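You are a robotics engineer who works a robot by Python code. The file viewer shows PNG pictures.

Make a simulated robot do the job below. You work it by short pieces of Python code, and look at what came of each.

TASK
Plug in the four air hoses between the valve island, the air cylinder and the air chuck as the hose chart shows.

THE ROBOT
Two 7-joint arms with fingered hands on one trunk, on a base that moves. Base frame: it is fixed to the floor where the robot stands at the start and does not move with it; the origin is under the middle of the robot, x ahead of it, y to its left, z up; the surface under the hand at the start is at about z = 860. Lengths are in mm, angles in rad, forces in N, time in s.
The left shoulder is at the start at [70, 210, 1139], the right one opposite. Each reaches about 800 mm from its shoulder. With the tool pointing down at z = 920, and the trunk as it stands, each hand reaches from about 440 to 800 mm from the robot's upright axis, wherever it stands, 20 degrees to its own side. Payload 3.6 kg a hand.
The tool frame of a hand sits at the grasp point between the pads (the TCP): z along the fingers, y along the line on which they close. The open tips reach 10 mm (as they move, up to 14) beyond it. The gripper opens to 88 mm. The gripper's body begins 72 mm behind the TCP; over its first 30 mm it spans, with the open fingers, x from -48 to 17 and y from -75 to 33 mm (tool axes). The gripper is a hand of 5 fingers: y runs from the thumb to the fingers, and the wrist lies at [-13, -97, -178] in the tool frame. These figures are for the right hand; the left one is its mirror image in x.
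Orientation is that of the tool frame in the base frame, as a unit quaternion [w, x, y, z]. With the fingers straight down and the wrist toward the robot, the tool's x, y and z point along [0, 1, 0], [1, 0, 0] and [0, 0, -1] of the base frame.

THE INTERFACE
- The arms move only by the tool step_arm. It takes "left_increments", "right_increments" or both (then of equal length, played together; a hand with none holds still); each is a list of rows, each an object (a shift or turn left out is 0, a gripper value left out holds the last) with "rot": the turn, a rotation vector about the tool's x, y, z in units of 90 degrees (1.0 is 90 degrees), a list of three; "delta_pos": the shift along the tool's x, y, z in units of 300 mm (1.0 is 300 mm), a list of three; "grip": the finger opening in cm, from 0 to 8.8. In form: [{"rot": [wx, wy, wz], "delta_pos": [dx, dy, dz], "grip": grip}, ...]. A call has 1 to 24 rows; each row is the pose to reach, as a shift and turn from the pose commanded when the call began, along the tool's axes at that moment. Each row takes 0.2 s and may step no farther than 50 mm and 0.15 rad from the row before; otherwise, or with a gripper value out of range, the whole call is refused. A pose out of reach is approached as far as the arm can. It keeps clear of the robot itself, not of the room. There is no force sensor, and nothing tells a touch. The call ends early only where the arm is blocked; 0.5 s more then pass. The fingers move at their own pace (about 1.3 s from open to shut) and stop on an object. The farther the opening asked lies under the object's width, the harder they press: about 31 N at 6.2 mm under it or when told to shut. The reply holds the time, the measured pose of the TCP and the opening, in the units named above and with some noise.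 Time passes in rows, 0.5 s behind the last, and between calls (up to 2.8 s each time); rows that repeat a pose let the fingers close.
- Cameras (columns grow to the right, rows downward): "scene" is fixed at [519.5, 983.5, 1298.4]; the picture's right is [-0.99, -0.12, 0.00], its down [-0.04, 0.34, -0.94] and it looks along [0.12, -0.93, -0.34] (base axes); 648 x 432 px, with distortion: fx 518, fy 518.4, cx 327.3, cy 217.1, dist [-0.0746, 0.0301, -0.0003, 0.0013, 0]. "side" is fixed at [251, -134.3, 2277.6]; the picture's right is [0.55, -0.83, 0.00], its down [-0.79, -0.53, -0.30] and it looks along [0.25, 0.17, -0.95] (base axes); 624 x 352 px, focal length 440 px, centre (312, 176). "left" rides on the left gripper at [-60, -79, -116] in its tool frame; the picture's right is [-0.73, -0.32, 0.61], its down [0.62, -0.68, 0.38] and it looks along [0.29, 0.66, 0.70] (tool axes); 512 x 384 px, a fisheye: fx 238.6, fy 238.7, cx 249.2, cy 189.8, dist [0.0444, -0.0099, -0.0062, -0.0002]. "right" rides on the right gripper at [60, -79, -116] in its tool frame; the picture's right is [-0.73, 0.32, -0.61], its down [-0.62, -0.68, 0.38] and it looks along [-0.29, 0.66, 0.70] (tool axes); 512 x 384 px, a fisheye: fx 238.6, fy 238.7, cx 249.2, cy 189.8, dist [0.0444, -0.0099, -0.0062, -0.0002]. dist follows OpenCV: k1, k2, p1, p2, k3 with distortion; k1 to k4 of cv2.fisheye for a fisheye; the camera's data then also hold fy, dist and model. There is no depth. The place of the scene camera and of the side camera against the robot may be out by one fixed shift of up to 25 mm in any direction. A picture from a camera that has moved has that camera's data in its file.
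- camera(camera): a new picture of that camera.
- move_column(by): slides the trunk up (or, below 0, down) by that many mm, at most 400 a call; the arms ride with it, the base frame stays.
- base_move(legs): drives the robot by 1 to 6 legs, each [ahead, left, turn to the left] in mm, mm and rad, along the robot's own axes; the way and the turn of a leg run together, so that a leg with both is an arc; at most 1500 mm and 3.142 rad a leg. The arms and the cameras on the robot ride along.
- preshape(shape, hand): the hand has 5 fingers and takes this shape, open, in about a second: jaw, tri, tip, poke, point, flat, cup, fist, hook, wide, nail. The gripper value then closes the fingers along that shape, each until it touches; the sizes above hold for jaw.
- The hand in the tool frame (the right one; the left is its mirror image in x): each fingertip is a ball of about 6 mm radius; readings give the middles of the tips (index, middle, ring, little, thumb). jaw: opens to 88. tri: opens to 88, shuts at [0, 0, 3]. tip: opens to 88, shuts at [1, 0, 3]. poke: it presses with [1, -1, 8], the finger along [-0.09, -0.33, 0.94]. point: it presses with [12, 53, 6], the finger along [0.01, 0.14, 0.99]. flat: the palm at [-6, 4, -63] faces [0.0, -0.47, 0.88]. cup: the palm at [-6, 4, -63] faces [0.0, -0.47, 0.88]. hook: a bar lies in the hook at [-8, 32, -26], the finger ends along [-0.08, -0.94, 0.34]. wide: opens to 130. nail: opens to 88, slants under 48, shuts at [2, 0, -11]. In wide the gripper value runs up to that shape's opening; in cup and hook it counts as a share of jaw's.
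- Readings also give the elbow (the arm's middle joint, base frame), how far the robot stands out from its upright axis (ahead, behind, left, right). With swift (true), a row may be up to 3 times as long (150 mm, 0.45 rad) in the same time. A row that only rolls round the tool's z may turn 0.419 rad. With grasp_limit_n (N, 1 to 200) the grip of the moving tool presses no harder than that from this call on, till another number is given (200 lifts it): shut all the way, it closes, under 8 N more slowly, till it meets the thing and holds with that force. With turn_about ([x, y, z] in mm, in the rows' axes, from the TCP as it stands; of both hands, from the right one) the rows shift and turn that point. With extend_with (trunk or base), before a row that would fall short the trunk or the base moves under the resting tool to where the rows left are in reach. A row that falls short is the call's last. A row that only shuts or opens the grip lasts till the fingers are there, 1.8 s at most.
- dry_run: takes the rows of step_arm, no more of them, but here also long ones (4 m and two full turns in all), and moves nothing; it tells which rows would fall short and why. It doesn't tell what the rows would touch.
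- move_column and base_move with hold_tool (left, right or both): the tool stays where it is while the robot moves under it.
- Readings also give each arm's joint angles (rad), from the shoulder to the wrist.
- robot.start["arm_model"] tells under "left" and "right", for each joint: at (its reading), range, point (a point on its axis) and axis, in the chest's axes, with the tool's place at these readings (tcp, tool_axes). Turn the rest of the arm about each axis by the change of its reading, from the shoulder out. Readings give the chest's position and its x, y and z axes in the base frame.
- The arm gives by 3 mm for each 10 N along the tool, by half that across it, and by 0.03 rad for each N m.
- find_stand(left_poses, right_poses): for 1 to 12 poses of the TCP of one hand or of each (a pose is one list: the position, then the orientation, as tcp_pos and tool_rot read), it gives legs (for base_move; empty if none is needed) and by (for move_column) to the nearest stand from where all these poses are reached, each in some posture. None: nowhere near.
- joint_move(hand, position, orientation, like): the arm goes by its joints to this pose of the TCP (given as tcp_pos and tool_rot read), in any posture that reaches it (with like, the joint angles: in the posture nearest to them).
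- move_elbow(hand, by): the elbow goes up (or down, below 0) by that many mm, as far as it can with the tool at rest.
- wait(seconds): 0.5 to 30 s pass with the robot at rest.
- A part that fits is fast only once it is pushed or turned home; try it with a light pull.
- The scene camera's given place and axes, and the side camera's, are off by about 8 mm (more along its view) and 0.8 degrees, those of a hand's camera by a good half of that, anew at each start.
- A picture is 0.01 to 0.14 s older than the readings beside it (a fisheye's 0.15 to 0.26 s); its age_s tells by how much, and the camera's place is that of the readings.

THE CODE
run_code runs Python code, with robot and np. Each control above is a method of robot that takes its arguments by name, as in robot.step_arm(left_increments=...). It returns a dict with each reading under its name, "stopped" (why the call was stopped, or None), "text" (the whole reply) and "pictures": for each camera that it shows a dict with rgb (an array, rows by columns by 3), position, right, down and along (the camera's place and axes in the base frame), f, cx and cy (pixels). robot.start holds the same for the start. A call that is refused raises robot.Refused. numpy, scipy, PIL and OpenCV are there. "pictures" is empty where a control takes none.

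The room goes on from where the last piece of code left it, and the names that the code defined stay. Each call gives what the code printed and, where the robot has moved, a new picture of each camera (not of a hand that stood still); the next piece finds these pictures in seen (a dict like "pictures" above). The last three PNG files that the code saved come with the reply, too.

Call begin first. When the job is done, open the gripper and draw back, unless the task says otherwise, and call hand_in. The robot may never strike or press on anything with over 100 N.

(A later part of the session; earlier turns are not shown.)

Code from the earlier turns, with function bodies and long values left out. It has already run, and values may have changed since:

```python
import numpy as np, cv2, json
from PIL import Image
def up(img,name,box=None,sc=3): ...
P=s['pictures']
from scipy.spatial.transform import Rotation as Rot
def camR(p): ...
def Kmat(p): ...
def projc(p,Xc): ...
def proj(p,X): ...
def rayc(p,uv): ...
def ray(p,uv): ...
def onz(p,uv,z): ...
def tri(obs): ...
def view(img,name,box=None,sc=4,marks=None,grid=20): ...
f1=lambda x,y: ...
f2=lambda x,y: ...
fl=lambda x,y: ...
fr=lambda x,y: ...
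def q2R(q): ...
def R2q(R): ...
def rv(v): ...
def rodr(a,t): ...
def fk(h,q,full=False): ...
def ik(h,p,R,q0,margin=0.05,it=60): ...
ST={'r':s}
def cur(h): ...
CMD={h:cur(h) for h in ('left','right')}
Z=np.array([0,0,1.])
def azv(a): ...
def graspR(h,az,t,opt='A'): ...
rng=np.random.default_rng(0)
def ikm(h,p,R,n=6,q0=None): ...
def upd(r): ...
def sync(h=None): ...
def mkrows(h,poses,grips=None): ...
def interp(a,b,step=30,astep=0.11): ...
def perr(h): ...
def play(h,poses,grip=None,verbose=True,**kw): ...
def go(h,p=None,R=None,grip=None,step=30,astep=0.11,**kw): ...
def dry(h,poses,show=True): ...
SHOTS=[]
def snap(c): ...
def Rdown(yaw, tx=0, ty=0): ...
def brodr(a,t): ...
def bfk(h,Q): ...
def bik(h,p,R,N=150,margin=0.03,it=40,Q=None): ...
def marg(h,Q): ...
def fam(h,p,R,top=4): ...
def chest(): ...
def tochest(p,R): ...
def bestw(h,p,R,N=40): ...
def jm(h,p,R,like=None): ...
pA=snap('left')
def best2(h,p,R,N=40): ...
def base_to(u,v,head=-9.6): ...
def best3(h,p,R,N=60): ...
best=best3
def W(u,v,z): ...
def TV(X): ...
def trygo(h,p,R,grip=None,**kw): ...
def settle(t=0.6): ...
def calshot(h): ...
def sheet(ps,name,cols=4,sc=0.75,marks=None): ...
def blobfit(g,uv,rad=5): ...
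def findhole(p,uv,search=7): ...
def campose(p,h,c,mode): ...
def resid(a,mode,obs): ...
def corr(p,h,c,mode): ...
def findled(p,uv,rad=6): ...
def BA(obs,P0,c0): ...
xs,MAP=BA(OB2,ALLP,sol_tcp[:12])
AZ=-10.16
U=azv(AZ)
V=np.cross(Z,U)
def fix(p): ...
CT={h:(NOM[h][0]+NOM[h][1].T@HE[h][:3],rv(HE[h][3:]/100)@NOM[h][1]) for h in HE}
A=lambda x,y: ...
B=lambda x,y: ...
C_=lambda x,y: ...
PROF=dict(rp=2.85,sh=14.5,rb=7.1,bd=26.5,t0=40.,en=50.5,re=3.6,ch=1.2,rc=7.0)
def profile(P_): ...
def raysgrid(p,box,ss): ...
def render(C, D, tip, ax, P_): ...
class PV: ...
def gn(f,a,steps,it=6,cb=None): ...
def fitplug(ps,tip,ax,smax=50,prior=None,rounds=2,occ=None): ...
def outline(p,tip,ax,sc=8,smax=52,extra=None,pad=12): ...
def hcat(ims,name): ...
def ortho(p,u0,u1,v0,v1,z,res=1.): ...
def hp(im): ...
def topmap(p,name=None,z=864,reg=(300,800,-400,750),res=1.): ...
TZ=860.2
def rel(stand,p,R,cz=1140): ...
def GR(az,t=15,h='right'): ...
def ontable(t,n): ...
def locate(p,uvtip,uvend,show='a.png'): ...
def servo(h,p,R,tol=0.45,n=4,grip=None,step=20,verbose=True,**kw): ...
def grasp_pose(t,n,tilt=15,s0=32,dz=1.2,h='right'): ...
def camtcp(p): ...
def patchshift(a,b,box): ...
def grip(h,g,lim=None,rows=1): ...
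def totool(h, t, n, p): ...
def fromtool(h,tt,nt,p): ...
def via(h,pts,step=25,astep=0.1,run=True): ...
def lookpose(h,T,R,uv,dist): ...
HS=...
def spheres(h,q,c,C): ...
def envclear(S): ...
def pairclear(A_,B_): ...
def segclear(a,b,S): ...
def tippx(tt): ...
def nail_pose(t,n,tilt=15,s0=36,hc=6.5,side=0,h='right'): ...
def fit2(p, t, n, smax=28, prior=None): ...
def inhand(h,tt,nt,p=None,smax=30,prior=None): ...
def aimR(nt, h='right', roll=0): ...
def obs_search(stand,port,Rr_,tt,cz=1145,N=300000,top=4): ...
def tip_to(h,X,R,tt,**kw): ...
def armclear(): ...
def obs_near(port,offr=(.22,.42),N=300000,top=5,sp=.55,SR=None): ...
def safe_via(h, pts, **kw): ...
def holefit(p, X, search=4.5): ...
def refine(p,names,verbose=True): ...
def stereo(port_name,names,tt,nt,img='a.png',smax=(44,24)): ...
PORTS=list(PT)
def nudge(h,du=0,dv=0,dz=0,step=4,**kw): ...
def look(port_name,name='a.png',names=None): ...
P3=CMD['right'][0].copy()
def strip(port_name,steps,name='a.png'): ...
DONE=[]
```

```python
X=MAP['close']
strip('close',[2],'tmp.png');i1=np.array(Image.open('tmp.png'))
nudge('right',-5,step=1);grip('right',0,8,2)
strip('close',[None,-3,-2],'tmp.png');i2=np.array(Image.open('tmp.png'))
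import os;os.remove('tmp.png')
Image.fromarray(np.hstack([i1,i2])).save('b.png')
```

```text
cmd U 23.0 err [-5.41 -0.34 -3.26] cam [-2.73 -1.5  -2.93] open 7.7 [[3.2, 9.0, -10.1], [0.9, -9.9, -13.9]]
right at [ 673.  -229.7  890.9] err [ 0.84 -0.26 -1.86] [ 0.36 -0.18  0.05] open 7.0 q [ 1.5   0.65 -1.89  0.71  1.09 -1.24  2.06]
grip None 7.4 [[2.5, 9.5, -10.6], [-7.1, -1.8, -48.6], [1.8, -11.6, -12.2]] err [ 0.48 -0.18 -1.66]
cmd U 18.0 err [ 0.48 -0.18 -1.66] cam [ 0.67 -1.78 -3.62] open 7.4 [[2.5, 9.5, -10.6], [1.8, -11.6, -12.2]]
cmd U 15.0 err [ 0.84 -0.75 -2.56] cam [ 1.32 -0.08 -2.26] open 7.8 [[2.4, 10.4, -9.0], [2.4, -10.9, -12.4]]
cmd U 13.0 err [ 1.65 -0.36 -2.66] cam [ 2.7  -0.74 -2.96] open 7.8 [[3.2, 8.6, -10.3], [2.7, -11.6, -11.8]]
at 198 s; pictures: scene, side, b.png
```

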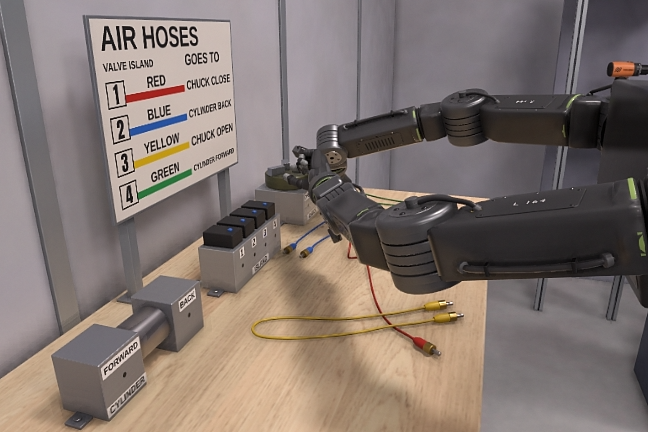

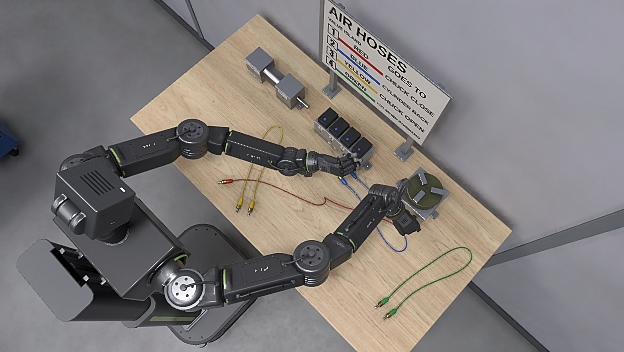

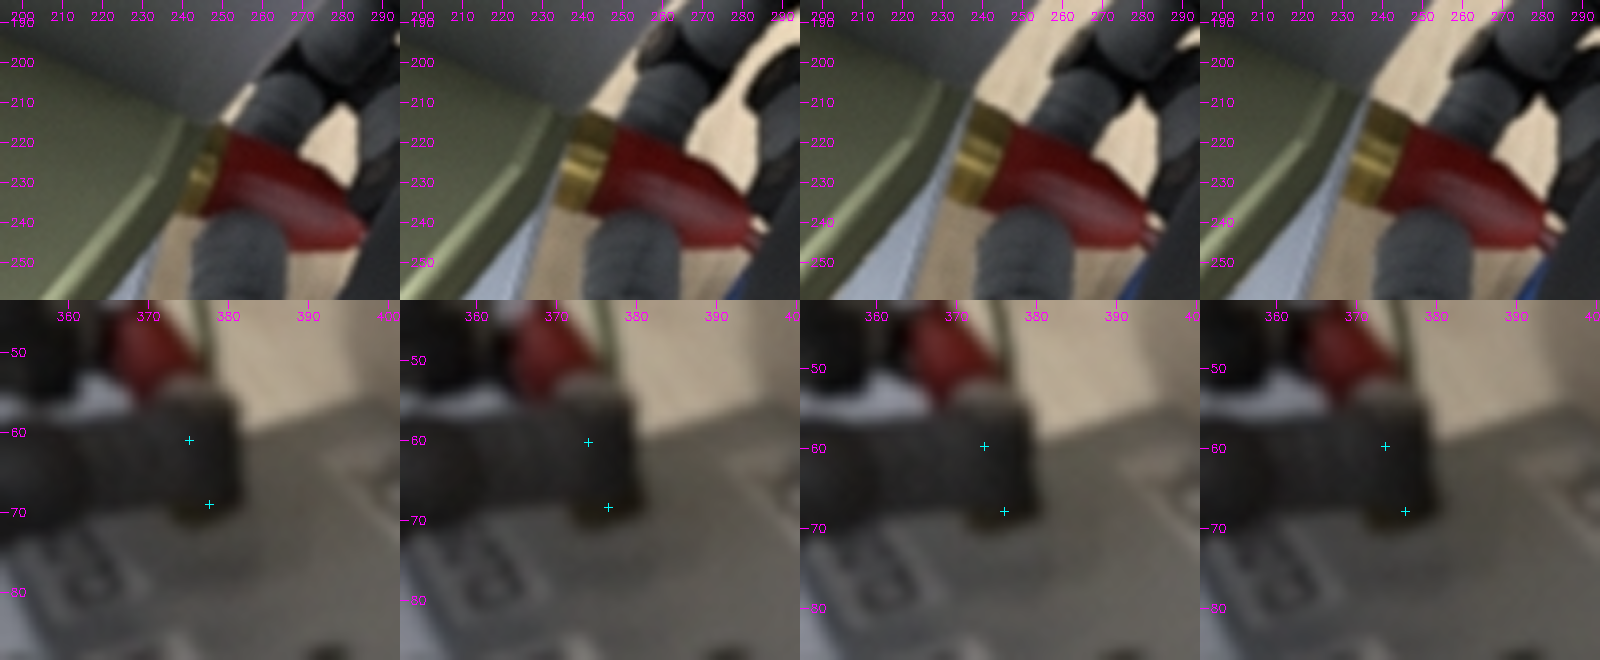

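```python
nudge('right',4,step=2);grip('right',27,200,2)
nudge('right',-6,0,25,step=6);nudge('right',-70,0,40,step=15);settle()
DONE.append('close')
def seated(name,ps,img='a.png'):
    X=MAP[name];ims=[]
    for p in ps:
        t,n=X+U*14.7,U
        v=PV(p,t,n,50,pad=4);ds=np.arange(-5,2.01,.25);cs_=[]
        old=PROF['rp'];PROF['rp']=.9;PROF['ch']=.5
        for d in ds: v.res(t+U*d,n);cs_.append(np.log1p((np.linalg.norm(v.e,axis=1)/15)**2).sum())
        print(p['name'],'collar gap %.2f mm'%(-ds[np.argmin(cs_)]));ims.append(outline(p,t,n,int(np.clip(np.linalg.norm(X-p['position'])/30,5,11)),pad=14));PROF['rp']=old;PROF['ch']=1.2
    hcat(ims,img)
oth=lambda:[k for k in PORTS if k not in DONE]
a=refine(fix(snap('right')),oth());b=refine(fix(snap('left')),oth())
seated('close',[a,b])
```

```text
right at [ 671.  -228.8  890.1] err [-0.18  0.46 -2.66] [0.28 0.06 0.03] open 8.3 q [ 1.5   0.66 -1.89  0.73  1.08 -1.25  2.06]
grip None 27.6 [[1.9, 20.4, -10.7], [-8.0, -2.8, -40.7], [1.0, -20.4, -10.7]] err [ 1.97 -0.09 -3.76]
right at [ 664.1 -227.8  915.4] err [-1.17  0.4  -2.36] [ 0.25 -0.17  0.03] open 27.6 q [ 1.55  0.72 -1.87  0.83  1.06 -1.31  2.08]
right at [ 593.8 -215.   954.7] err [-2.57  0.86 -3.06] [ 0.25 -0.18  0.02] open 27.6 q [ 1.84  0.99 -2.12  1.38  1.09 -1.42  2.27]
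right holes [('open', [-0.3, -1.0], 0.05)] shift [-0.42  0.46 -0.16]
left holes [('i4', [1.5, -0.5], 0.03), ('open', [0.4, -0.3], 0.05)] shift [ 0.41 -0.14  0.82]
right collar gap -1.00 mm
left collar gap -1.00 mm
at 205 s; pictures: scene, right, side, a.png
```

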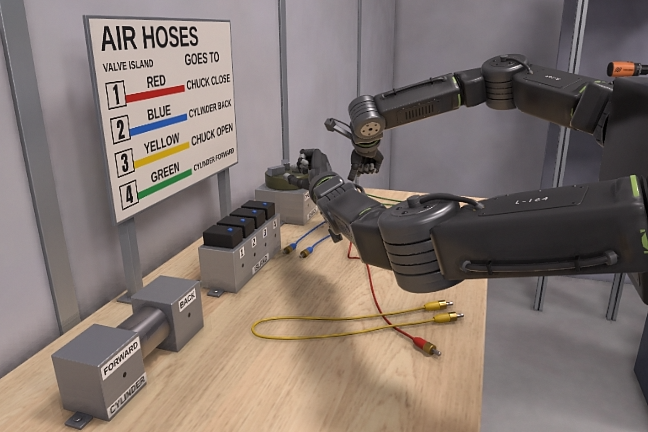

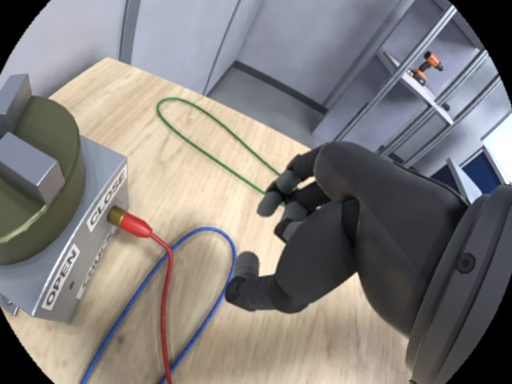

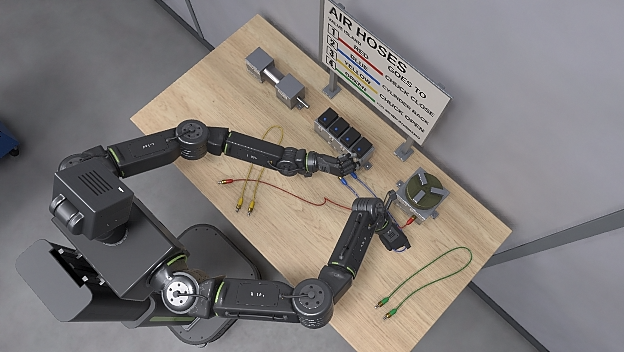

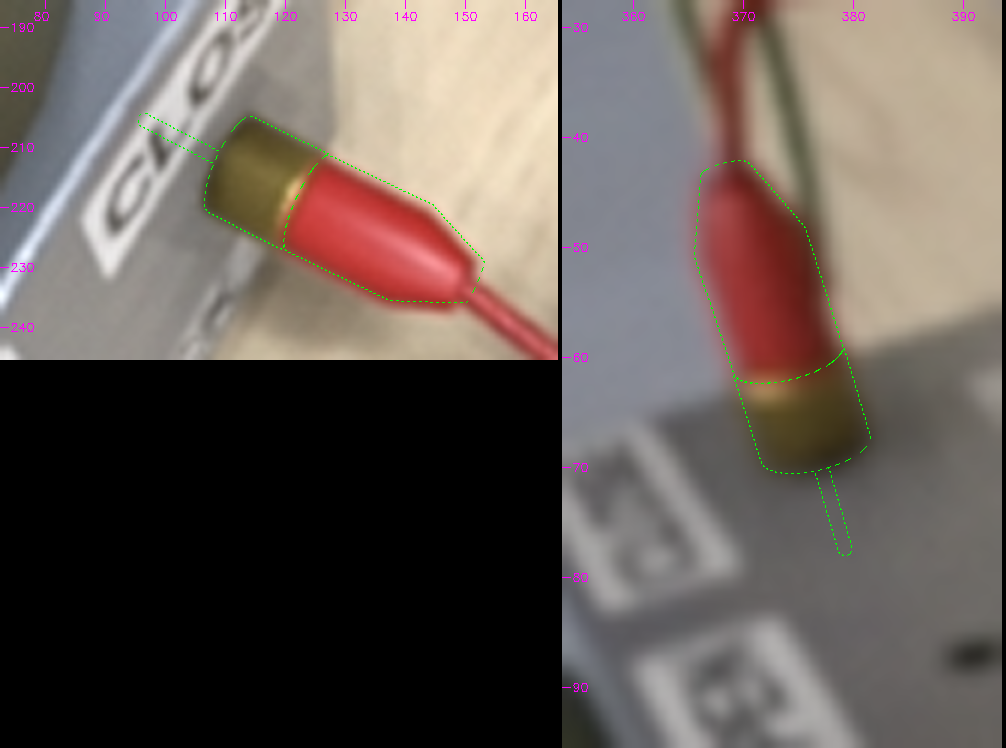

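```python
via('right',[(W(560,-60,1000),GR(30,15))])
safe_via('left',[(CMD['left'][0]+W(-60,80,40),CMD['left'][1]),(W(540,600,1100),Rdown(AZ-40,-20))])
for stand in [(30,385),(30,500),(30,600),(-40,500)]:
    print(stand,[round(best('right',*rel(stand,W(u,v,z),Rdown(AZ+yaw,0,ty)))[0],2) for u,v,z,yaw,ty in [(385,295,856,-60,0),(385,295,856,-60,10),(385,295,856,-60,-10),(400,200,880,0,0),(480,130,880,60,0),(560,150,856,110,0),(540,-20,856,110,0)]])
settle();topmap(snap('side'),'b.png');
```

```text
right at [ 539.8 -158.3  997.9] err [-0.83 -0.46 -2.1 ] [ 0.21 -0.37  0.27] open 27.6 q [ 2.03  1.38 -2.06  1.91  0.96 -1.3   1.77]
path clear env 68 other 110
left at [ 636.4  491.4 1101.8] err [-0.97 -3.94  1.8 ] [-0.15 -0.16 -0.06] open 17.2 q [ 2.1   1.29 -1.93  2.07  1.7  -0.64  0.09]
(30, 385) [-1, -1, np.float64(0.14), -1, np.float64(0.53), np.float64(0.22), -1]
(30, 500) [-1, -1, np.float64(0.04), -1, np.float64(0.54), np.float64(0.03), -1]
(30, 600) [-1, -1, -1, np.float64(0.21), np.float64(0.36), -1, -1]
(-40, 500) [np.float64(0.06), np.float64(0.04), np.float64(0.05), np.float64(0.23), np.float64(0.52), -1, -1]
at 213 s; pictures: scene, right, left, side, b.png
```

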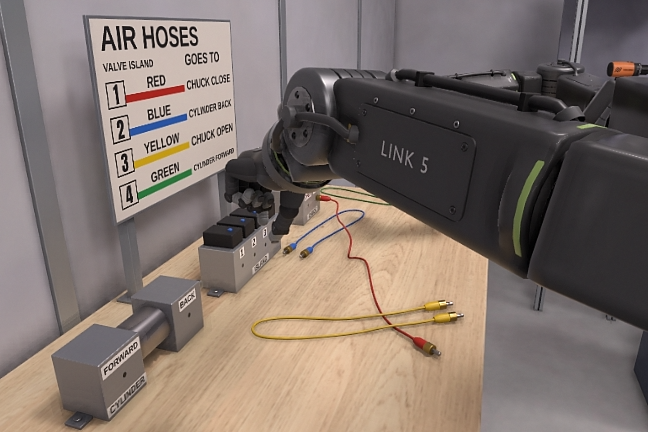

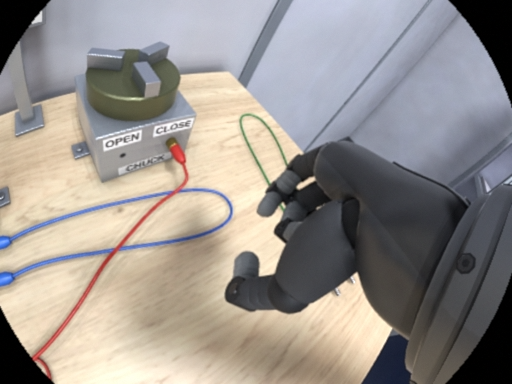

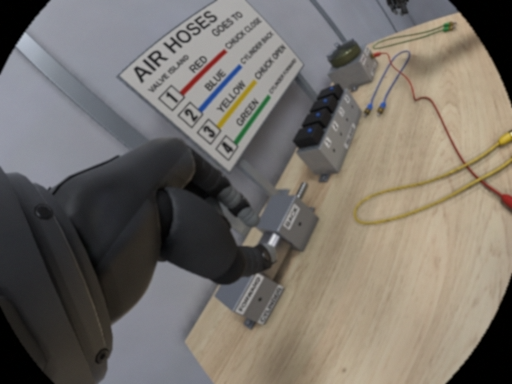

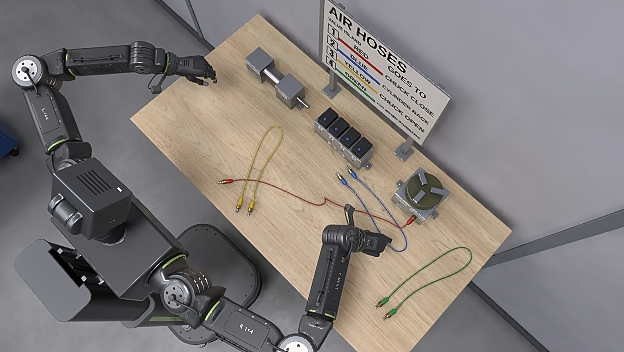

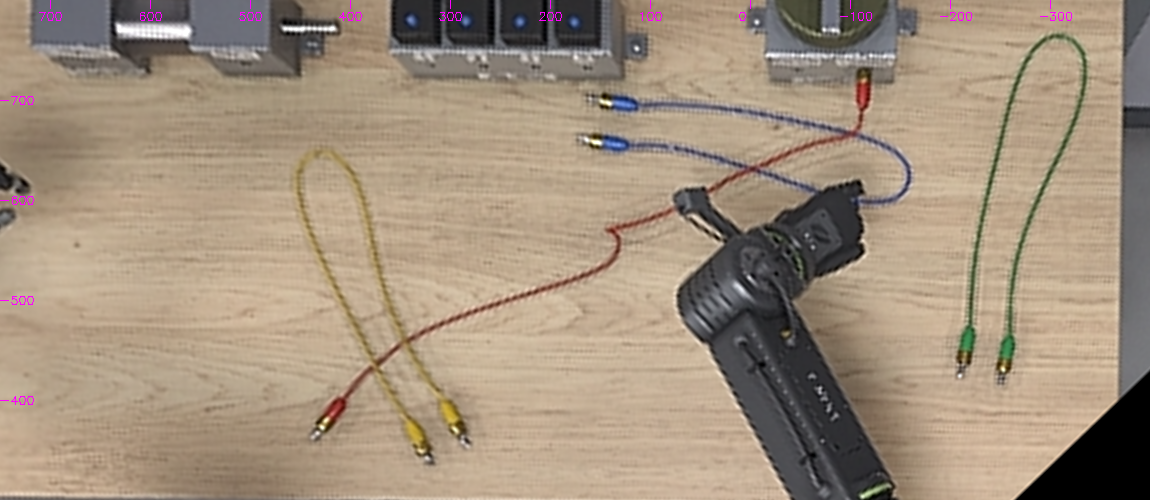

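```python
def GL(az,t=15): return graspR('left',AZ+az,t)
for stand in [(30,-100),(30,-200),(30,-280),(30,-400),(30,-520)]:
    print(stand,[round(float(best('left',*rel(stand,W(u,v,z),GL(az)))[0]),2) for u,v,z,az in [(390,297,856,210),(390,200,880,270),(480,170,890,330),(600,210,890,367),(700,210,890,367),(372,333,856,205),(390,100,880,270),(480,-30,890,330),(600,-43,890,367),(700,-43,890,367)]])
sc=seen['scene']
print('posts',[TV(onz(sc,a,0)).round() for a in [(538,310),(610,320),(510,238),(530,275)]])
print('trolley',[TV(onz(fix(g),a,0)).round() for g,a in [(pA,(224,380))]],[TV(onz(SHOTS[34] if False else seen['side'],a,0)).round() for a in [(15,155)]])
```

```text
(30, -100) [0.36, 0.07, 0.04, 0.07, 0.11, 0.24, -1.0, -1.0, -1.0, -1.0]
(30, -200) [0.11, 0.32, 0.1, 0.09, 0.18, -1.0, 0.07, 0.03, 0.05, -1.0]
(30, -280) [-1.0, 0.59, 0.24, 0.15, 0.25, -1.0, 0.27, 0.05, 0.06, 0.07]
(30, -400) [-1.0, 0.58, 0.62, 0.31, -1.0, -1.0, 0.65, 0.1, 0.08, 0.13]
(30, -520) [-1.0, -1.0, 0.74, -1.0, -1.0, -1.0, 0.53, 0.37, 0.14, 0.25]
posts [array([    1., -1393.,     0.]), array([ -331., -1389.,     0.]), array([  117., -2356.,     0.]), array([   19., -1800.,     0.])]
trolley [array([-270., 1694.,    0.])] [array([-250., 1683.,    0.])]
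at 213 s; pictures: none, as the robot has not moved
```

```python
via('right',[(W(520,60,1080),GR(110,10))])
upd(robot.preshape(shape='nail',hand='left'))
base_to(30,-130,AZ)
safe_via('left',[(W(420,300,1020),GL(215,15)),(W(395,305,940),GL(212,15))]);grip('left',24)
settle();g1=fix(snap('left'));print(proj(g1,[W(358,282,867),W(402,305,867)]))
view(g1['rgb'],'a.png',(200,130,420,340),5);
```

```text
right at [ 520.6  -32.4 1080.4] err [-1.83  0.27  0.4 ] [ 0.26 -0.03  0.09] open 27.6 q [ 2.11  1.42 -1.87  1.91  1.78 -1.1   0.2 ]
base None U,V 28.046247559400573 -132.12455486334406 -10.657014989433312 chest [9.1, -134.4, 1161.8] out [557.0, 267.0, 568.0, 573.0]
path clear env 79 other 488
left at [442.7 230.8 940.1] err [0.09 0.26 0.1 ] [-0.12 -0.03  0.16] open 83.6 q [ 0.38  1.72 -0.7   1.64  2.44 -1.19 -1.21]
grip None 24.2 [[-2.3, 18.5, -9.5], [7.3, -2.3, -39.0], [-1.0, -18.6, -10.5]] err [ 0.59  0.06 -0.8 ]
[[329.9  238.97]
 [279.35 262.86]]
at 229 s; pictures: scene, right, left, side, a.png
```

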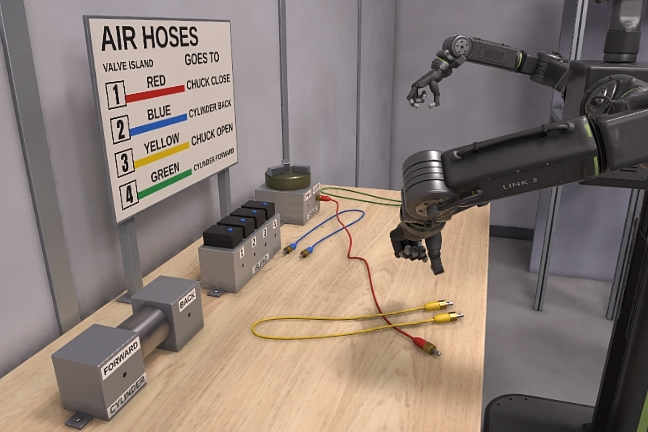

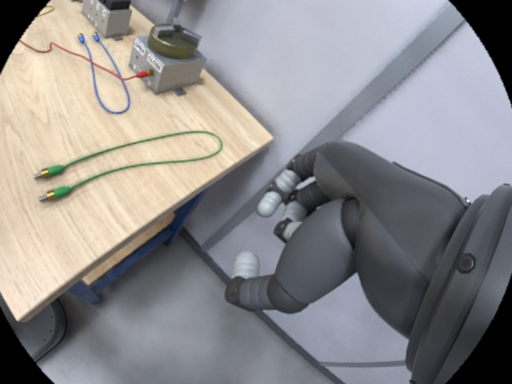

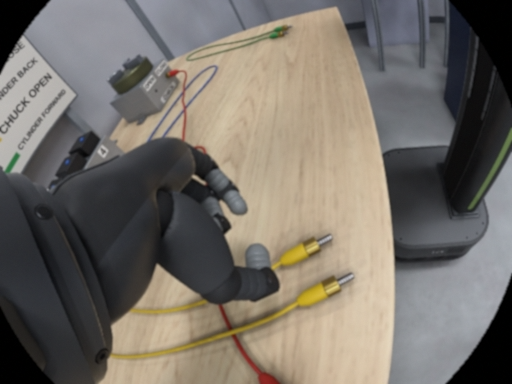

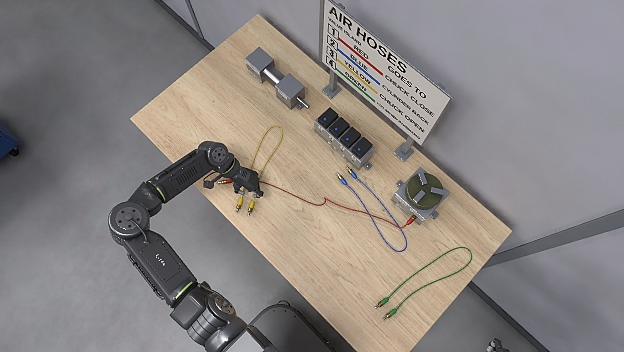

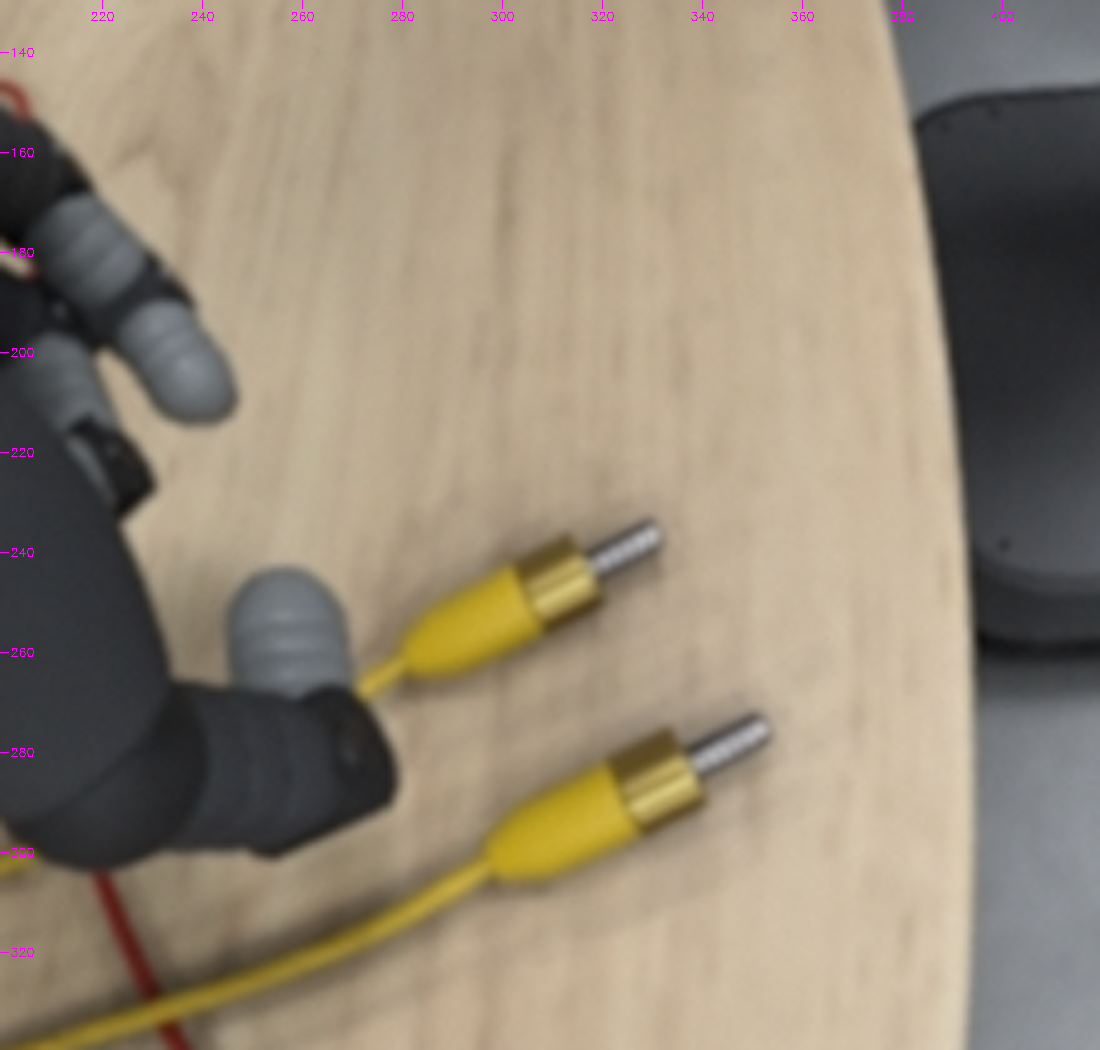

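```python
HOLD={}
def flat(n): n=n.copy();n[2]=0;return n/np.linalg.norm(n)
def loose(t,n): return np.array([((t-n*15.5)[2]-(TZ+7.0))/0.08,n[2]/0.02])
def pick_down(h,t,n,side=0,tilt=15,opening=23,s0=36,daz=0,img='b.png'):
    # side: toward the right of the plug, seen along it
    rot=rv(Z*np.radians(daz))
    def pose(t,n,hc):
        R=rot@graspR(h,np.degrees(np.arctan2(n[1],n[0])),tilt);c=t-n*s0+np.cross(n,Z)*side;c[2]=TZ+hc
        return c-R@np.array([2 if h=='right' else -2,0,-11.]),R
    gp,gR=pose(t,flat(n),6.5)
    if not via(h,[(gp+Z*45,gR),(gp,gR)],run=False): return None
    go(h,gp+Z*45,gR,grip=opening,verbose=False);go(h,gp+Z*20,gR,step=10,verbose=False);settle()
    g2=fix(snap(h));t2,n2=fit2(g2,t,n,36,loose);print('moved by',TV(t2-t),'az %.1f'%np.degrees(np.arctan2(n2@V,n2@U)),'pitch %.1f'%np.degrees(np.arcsin(n2[2])))
    a_,b_=totool(h,t2,n2,g2);pc,Rc=CMD[h];tc=pc+Rc@a_;nc=Rc@b_;dz=(tc-t2)[2];print('command offset',TV(tc-t2))
    gp,gR=pose(tc,flat(nc),4.2+dz)
    go(h,gp+Z*8,gR,step=6,verbose=False);go(h,gp,gR,step=2)
    g3=fix(snap(h));t3,n3=fit2(g3,t2,n2,40,loose);tt,nt=totool(h,t3,n3,g3);print('in tool',tt,nt,np.array(ST['r'][h+'_fingertips'])[[0,4]].tolist())
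    HOLD[h]=(tt,nt);HOLD['ims']=[outline(g2,t2,n2,4,pad=30),outline(g3,t3,n3,4,pad=30)];hcat(HOLD['ims'],img);return gp,gR
def pinchprior(h,p):
    ft=np.array(ST['r'][h+'_fingertips'])[[0,4]].mean(0)+[0,0,-1.5];pin,_=fromtool(h,ft,np.array([1.,0,0]),p)
    return lambda t,n:((pin-t)-((pin-t)@n)*n)/.12
def held(h):
    p=fix(snap(h));tt,nt,p,t,n=inhand(h,*HOLD[h],p,36,pinchprior(h,p));HOLD[h]=(tt,nt);return outline(p,t,n,4,pad=25)
def pick_close(h,img='b.png',lift=28):
    grip(h,0,5,2);go(h,CMD[h][0]+Z*lift,step=7,verbose=False);i1=held(h);grip(h,0,9,2);i2=held(h)
    hcat(HOLD['ims']+[i2],img)
t,n=locate(g1,(332,236.5),(280,262),None)
r_=pick_down('left',t,n,side=-2.5,opening=23)
```

```text
tip [356.54 278.97 867.06] az -150.01526918890858 pitch -0.37141215056275523
moved by [0.32 0.3  0.02] az -150.1 pitch -0.2
command offset [-2.24  0.66  1.88]
left at [433.2 222.1 856.1] err [ 0.91 -0.45  0.96] [-0.05 -0.2  -0.21] open 23.9 q [ 0.32  1.6  -0.79  1.61  2.37 -1.07 -1.32]
in tool [-37.81  -1.19  -2.25] [-0.97 -0.02  0.23] [[-2.3, 18.5, -9.5], [-2.4, -18.8, -12.0]]
at 233 s; pictures: scene, left, side, b.png
```

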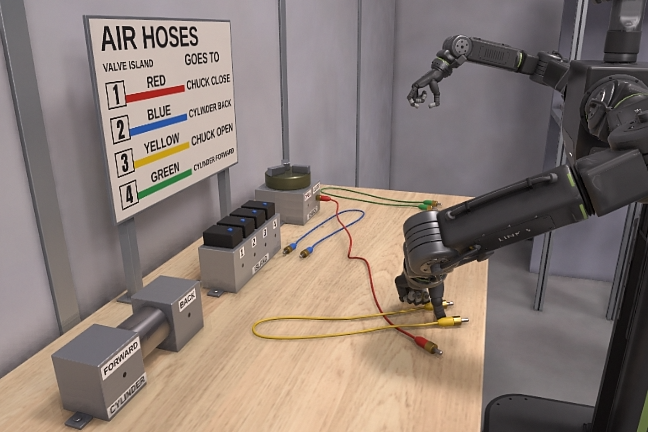

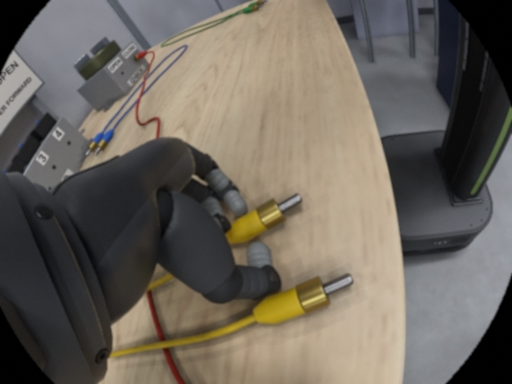

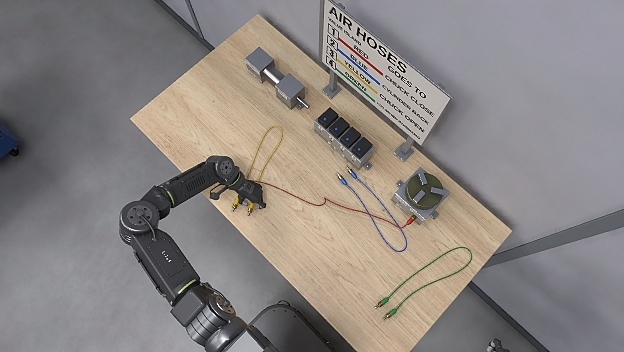

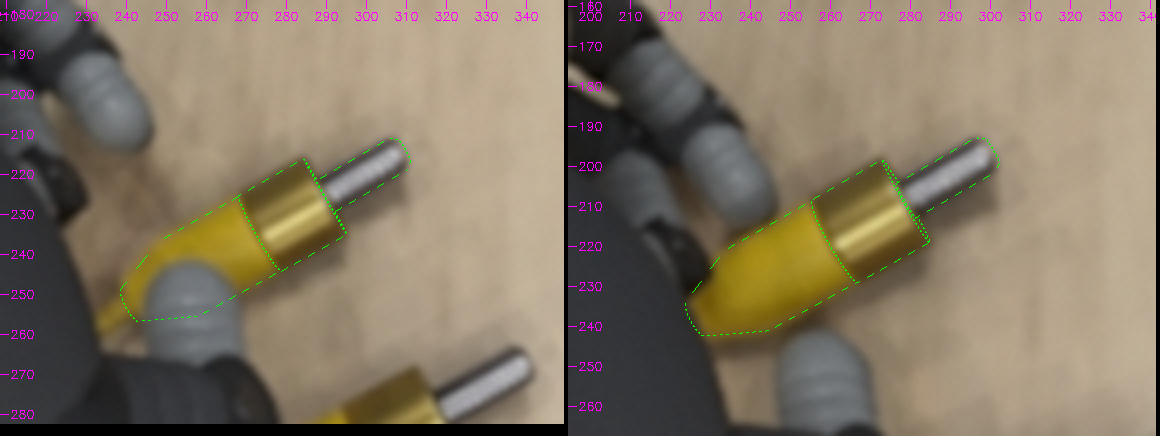

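```python
pick_close('left','c.png')
via('left',[(W(385,250,892),GL(238,15))],step=12,astep=.07)
print(bestw('left',W(385,250,892),GL(238,15)))
```

```text
grip None 11.9 [[-3.3, 9.5, -10.6], [7.3, -2.3, -39.0], [-2.3, -13.8, -12.0]] err [ 1.12 -0.56  0.46]
in hand tip [-37.57  -4.95  -2.41] px [303.2  200.81] yaw -3.5 pitch 15.1 finger offs [[11.8, 2.0], [-11.0, -0.3]] open 9.3
grip None 8.7 [[-3.3, 9.0, -9.7], [7.0, -2.7, -46.9], [-1.9, -12.6, -12.7]] err [ 1.34 -0.62 -2.34]
in hand tip [-37.49  -5.1   -2.56] px [303.1  200.99] yaw -3.7 pitch 15.0 finger offs [[11.8, 2.1], [-9.9, -0.7]] open 8.7
left at [424.6 177.5 889.2] err [ 1.54 -0.67 -2.8 ] [-0.03  0.08  0.12] open 8.7 q [ 0.3   1.88 -0.9   2.    2.52 -0.51 -0.94]
(np.float64(0.5137268786681615), array([ 1.69,  1.82, -2.01,  2.  ,  1.99, -0.81, -0.56]))
at 239 s; pictures: scene, left, side, c.png
```

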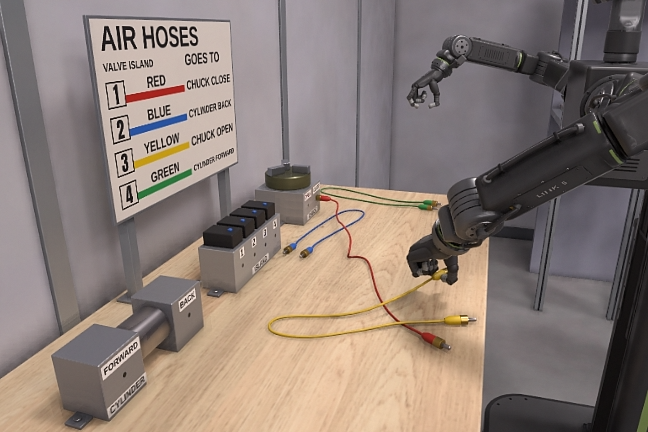

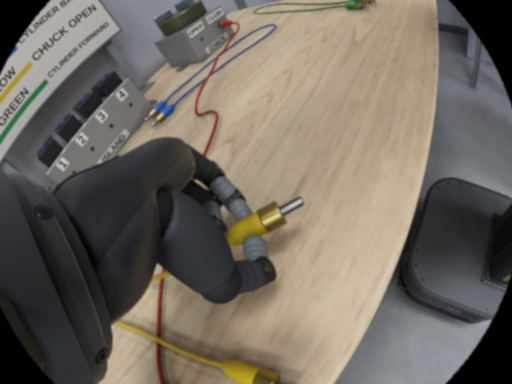

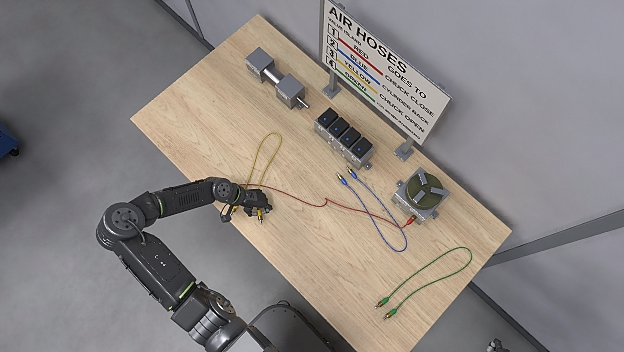

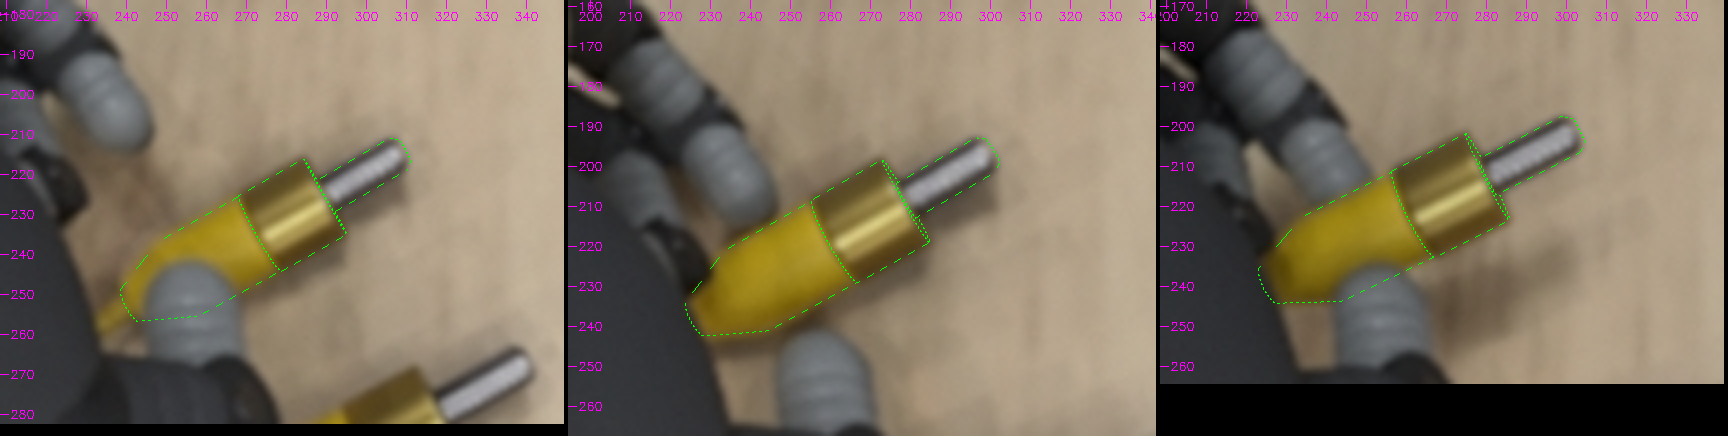

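```python
def base_to(u,v,head=None,hold=None):
    x,y,hd=ST['r']['robot x, y, heading'];T=u*U+v*V
    d=rv([0,0,-hd])@np.array([T[0]-x,T[1]-y,0]);dh=np.radians(AZ if head is None else head)-hd
    legs=[]
    if abs(dh)>0.02:
        legs.append([0,0,float(dh)]);d=rv([0,0,-dh])@d
    legs.append([float(d[0]),float(d[1]),0])
    r=upd(robot.base_move(legs=legs,**({'hold_tool':hold} if hold else {})));sync()
    x,y,hd=r['robot x, y, heading'];print('base',r['stopped'],'U,V %.0f %.0f'%(np.array([x,y,0])@U,np.array([x,y,0])@V),'head %.1f'%np.degrees(hd),'chest z',r['chest position'][2],'L',TV(cur('left')[0]),'R',TV(cur('right')[0]))
    return r
via('left',[(W(430,205,898),GL(262,15))],step=12,astep=.07)
base_to(30,-270,hold='left')
tt,nt=HOLD['left'];Ri=aimR(nt,'left');port=MAP['i3']
way=[(W(490,175,905),GL(305,15)),(W(560,190,905),GL(345,15)),(port-U*70-Ri@tt,Ri)]
print(via('left',way+[(port+U*20-Ri@tt,Ri)],run=False))
via('left',way,step=14,astep=.07)
hcat([held('left')],'a.png')
```

```text
left at [459.4 124.2 897.7] err [-0.02 -1.73 -0.3 ] [-0.07 -0.03 -0.22] open 8.7 q [-0.33  2.14 -0.44  2.2   2.42  0.09 -0.28]
base None U,V 30 -277 head -10.4 chest z 1163.6 L [431.  195.9 897.5] R [ 511.91 -605.9  1080.7 ]
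True
left at [642.1 102.2 891.5] err [0.05 1.48 0.98] [ 0.29  0.14 -0.1 ] open 8.3 q [ 1.48  1.03 -1.76  1.37  0.88 -1.41  2.23]
in hand tip [-37.55  -3.55  -3.17] px [301.48 198.65] yaw -2.2 pitch 15.0 finger offs [[11.2, 2.6], [-10.5, -0.1]] open 8.3
at 252 s; pictures: scene, right, left, side, a.png
```

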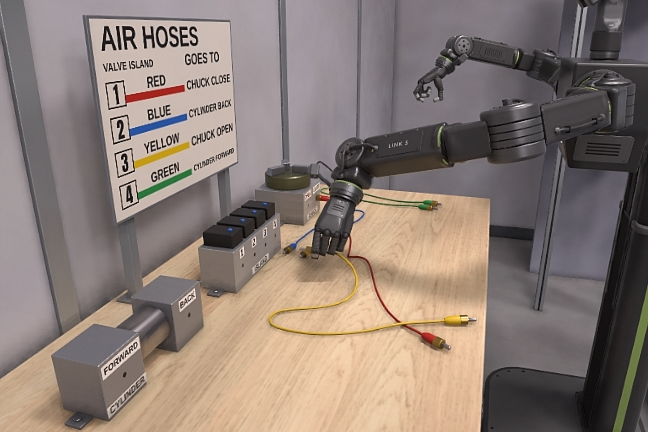

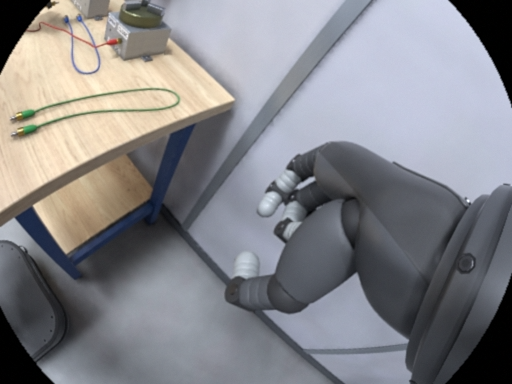

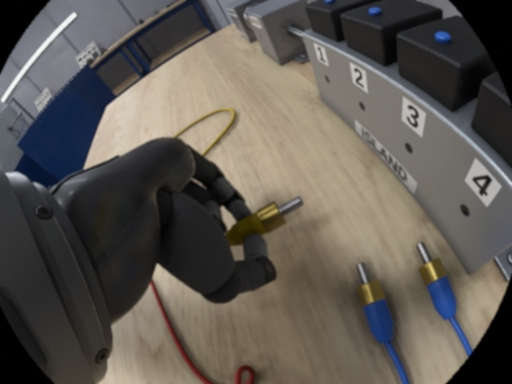

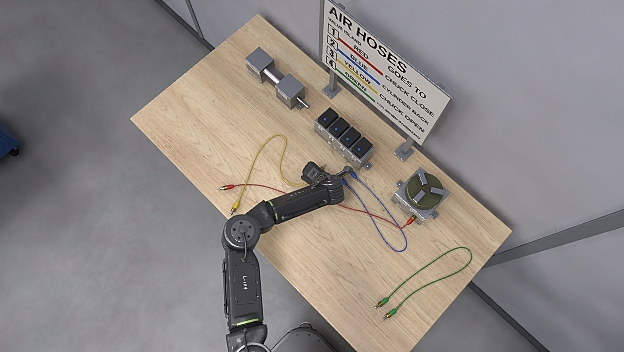

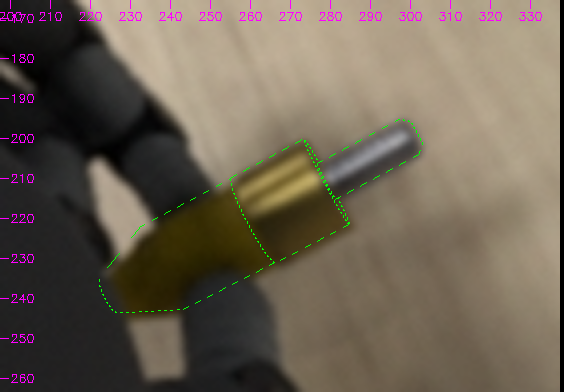

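```python
OT={'left':'right','right':'left'}
def elbow(h,by):
    r=upd(robot.move_elbow(hand=h,by=by));print('elbow',r['stopped'],np.array(r[h+'_joint angles']),TV(perr(h)[0]))
def obs_find(h,port,offr=(.25,.42),N=400000,top=4,q0=None,sp=.5,Ri=None,tt=None):
    o=OT[h];c,C=chest();r=ST['r'];q0=np.array([1.2,-.1,-1.5,.95,-1.2,-.4,1.3]) if q0 is None else q0
    SR=spheres(h,r[h+'_joint angles'],c,C);SR2=SR.copy()
    if Ri is not None: d=(port+U*18-Ri@tt)-cur(h)[0];SR2[:,:3]+=d*np.r_[np.ones(len(HS)),np.linspace(.5,.9,5),.2,.35][:,None]
    SR=np.r_[SR,SR2];rd=W(0,-.55 if h=='right' else .55,-.83)
    lo=np.array([.3,-.27,-2.4,.5,-2.5,-1.25,-2.7]);hi=np.array([2.4,1.6,-.3,2.2,2.7,1.2,2.7])
    Q=q0+rng.normal(0,sp,(N,7))*[.7,.5,.7,.7,1.5,1,1.5];Q=Q[((Q>lo)&(Q<hi)).all(1)];p,R,pts,_=bfk(o,Q);p=p@C.T+c;R=C@R
    cam=p+R@CT[o][0];v=port-cam;ds=np.linalg.norm(v,axis=1)
    vc=np.einsum('ij,nkj,nk->ni',CT[o][1],R,v);uv=projc(P[o],vc);uu=uv[:,0] if o=='left' else 500-uv[:,0]
    free=(np.hypot(uv[:,0]-250,uv[:,1]-190)<180)&(uv[:,1]>60)&(uv[:,1]<330)&((uu>310)|(uv[:,1]<110))
    sens=np.linalg.norm(np.cross(v/ds[:,None],rd),axis=1)/ds*238;off=(v@U)/ds
    k=np.nonzero(free&(p[:,2]>900)&(cam[:,2]>930)&(off>offr[0])&(off<offr[1])&(sens>.3))[0];k=k[np.argsort(-sens[k])];out=[]
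    for i in k[:2500]:
        SL=spheres(o,Q[i],c,C)
        if envclear(SL).min()>42 and pairclear(SL,SR)>40:
            out.append((p[i],R[i],Q[i]));print('  sens %.2f dist %.0f'%(sens[i],ds[i]),'tcp',TV(p[i]-port).round(),'cam',TV(cam[i]-port).round(),'uv',uv[i].round(),'q',Q[i],'clear %.0f %.0f'%(envclear(SL).min(),pairclear(SL,SR)))
            if len(out)>=top: break
    return out
def stereo(h,port_name,img='a.png',smax=(44,24)):
    o=OT[h];tt,nt=HOLD[h];names=oth()
    a=refine(fix(snap(h)),names);b=refine(fix(snap(o)),names)
    t,n=fromtool(h,tt,nt,a);t,n=fit2(a,t,n,36,pinchprior(h,a))
    d=(t-a['position'])/np.linalg.norm(t-a['position'])
    v=PV(b,t,n,smax[1],pad=6);cs_=[];ks=np.arange(-6,6.1,.75)
    for k in ks: v.res(t+d*k,n);cs_.append(np.log1p((np.linalg.norm(v.e,axis=1)/12)**2).sum())
    t=t+d*ks[np.argmin(cs_)]
    pa_=PV(a,t,n,smax[0]);pb_=PV(b,t,n,smax[1],pad=3);e1=np.cross(n,Z);e1/=np.linalg.norm(e1);e2=np.cross(n,e1);t0_=t;n0=n
    pr=pinchprior(h,a)
    def un(x): m=n0+e1*x[3]/20+e2*x[4]/20;return t0_+x[:3],m/np.linalg.norm(m)
    def f(x):
        t,n=un(x);return np.concatenate([pa_.res(t,n),5*pb_.res(t,n),pr(t,n)*.5])
    x,J=gn(f,np.zeros(5),np.array([.3,.3,.3,.4,.4]),cb=lambda:[pa_.rew(),pb_.rew()]);t,n=un(x)
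    tt,nt=totool(h,t,n,a);X=MAP[port_name];HOLD[h]=(tt,nt)
    print('tip-port UVZ',TV(t-X),'dir yaw %.1f pitch %.1f'%(np.degrees(np.arcsin(n@V)),np.degrees(np.arcsin(n[2]))),'| in tool',tt,nt,'pinch off',TV(pr(t,n)*.12))
    if img: hcat([outline(a,t,n,5,pad=22,extra=proj(a,[X])),outline(b,t,n,9,smax=35,pad=22,extra=proj(b,[X]))],img)
    return TV(t-X),n
def strip(h,port_name,steps,name='a.png',keep=False):
    X=MAP[port_name];o=OT[h]
    if not keep: HOLD['A1']=[];HOLD['A2']=[]
    for st_ in steps:
        if st_ is not None: nudge(h,*np.atleast_1d(st_),step=1.0,verbose=False)
        a=fix(snap(h));b=refine(fix(snap(o)),[k for k in oth() if k!=port_name],False);uv=proj(b,X)[0].astype(int)
        print('cmd U %.1f'%((CMD[h][0]-P3)@U-3),'lag %.1f'%((perr(h)[0]+camtcp(a['raw'])[0]-CMD[h][0])@U/2),'err',TV(perr(h)[0]),'open',ST['r'][h+'_opening'])
        bx=(195,185,295,260) if h=='right' else (205,180,305,255)
        HOLD['A1'].append(view(a['rgb'],None,bx,3.2,None,10));HOLD['A2'].append(view(b['rgb'],None,(uv[0]-20,uv[1]-20,uv[0]+20,uv[1]+20),8,proj(b,[X,X-U*12]),10))
    Image.fromarray(np.vstack([np.hstack(HOLD['A1']),np.hstack(HOLD['A2'])])).save(name)
elbow('left',40)
tt,nt=HOLD['left'];Ri=aimR(nt,'left')
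tip_to('left',port-U*38,Ri,tt,step=8)
o=obs_find('left',port,Ri=Ri,tt=tt)
```

```text
elbow None [ 1.48  1.03 -1.76  1.37  0.87 -1.41  2.23] [-0.19  1.37  0.88]
left at [672.9  95.5 890. ] err [-0.77  1.07  0.07] [ 0.35 -0.02 -0.  ] open 8.3 q [ 1.46  0.93 -1.74  1.2   0.89 -1.36  2.15]
  sens 0.55 dist 346 tcp [-115. -178.   69.] cam [-119. -323.   34.] uv [168. 159.] q [ 1.36 -0.25 -1.98  0.89 -1.81 -0.33  0.98] clear 51 46
  sens 0.54 dist 354 tcp [-122. -186.   72.] cam [-126. -330.   30.] uv [154. 162.] q [ 1.33 -0.18 -1.89  0.97 -1.99 -0.31  1.19] clear 49 50
  sens 0.54 dist 351 tcp [ -36. -239.  127.] cam [-101. -335.   32.] uv [141.  68.] q [ 1.32 -0.19 -1.82  0.77 -1.77 -0.59  1.79] clear 44 45
  sens 0.54 dist 356 tcp [-136. -177.   54.] cam [-138. -325.   38.] uv [150. 197.] q [ 1.33 -0.19 -1.83  1.03 -2.28 -0.08  1.36] clear 44 57
at 254 s; pictures: scene, left, side
```

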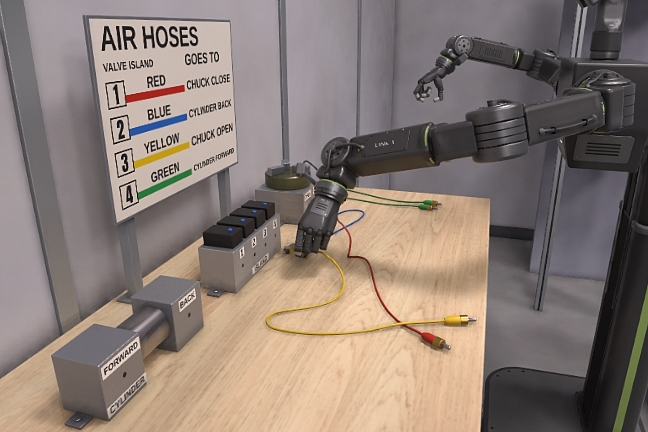

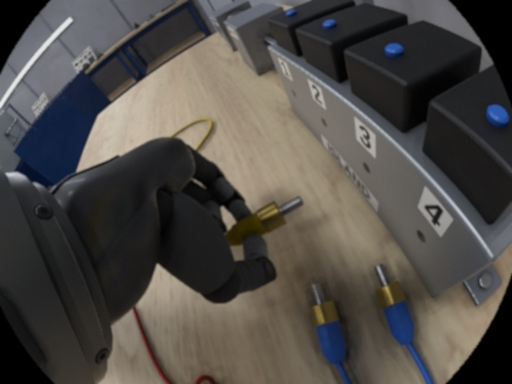

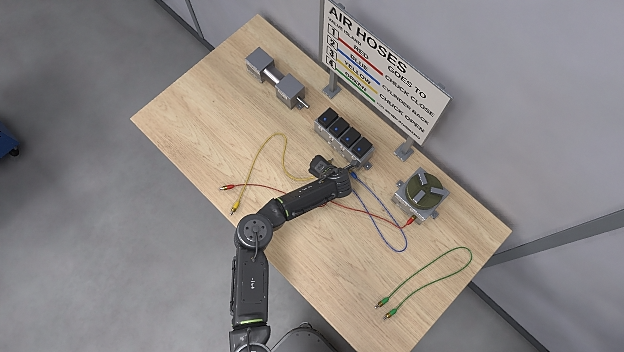

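```python
po,Ro,qo=o[1];po=po+Z*12
print(np.c_[U,V,Z].T@Ro)
mid=(W(540,-250,1090),CMD['right'][1]@rv(Rot.from_matrix(CMD['right'][1].T@Ro).as_rotvec()*.6))
if safe_via('right',[mid,(po+W(-30,-60,50),Ro),(po,Ro)]):
    armclear();settle()
    e,n=stereo('left','i3','b.png')
```

```text
[[ 0.63 -0.42  0.65]
 [-0.23  0.7   0.68]
 [-0.74 -0.58  0.35]]
path clear env 61 other 42
right at [592.5 -84.9 988.7] err [-0.07 -2.26  1.52] [0.18 0.14 0.  ] open 27.6 q [ 1.41 -0.17 -1.95  1.03 -1.79 -0.33  1.08]
clear env L 18 R 61 pair 42
left holes [('i1', [2.8, 0.0], 0.03), ('i2', [3.4, 0.1], 0.04), ('i3', [4.4, 0.6], 0.03), ('i4', [4.9, 0.6], 0.06), ('back', [-3.8, 2.5], 0.14)] shift [-2.24  1.98  0.28]
right holes [('i1', [-0.8, -0.1], 0.11), ('i2', [-0.9, -0.4], 0.06), ('i3', [-1.1, -0.1], 0.04), ('i4', [-1.4, -0.2], 0.03)] shift [-1.15  0.64  0.29]
tip-port UVZ [-39.29   2.8   -3.64] dir yaw 0.6 pitch -7.0 | in tool [-36.72  -5.05  -0.92] [-0.93 -0.02  0.37] pinch off [-0.34  2.37 -2.52]
at 264 s; pictures: scene, right, side, b.png
```

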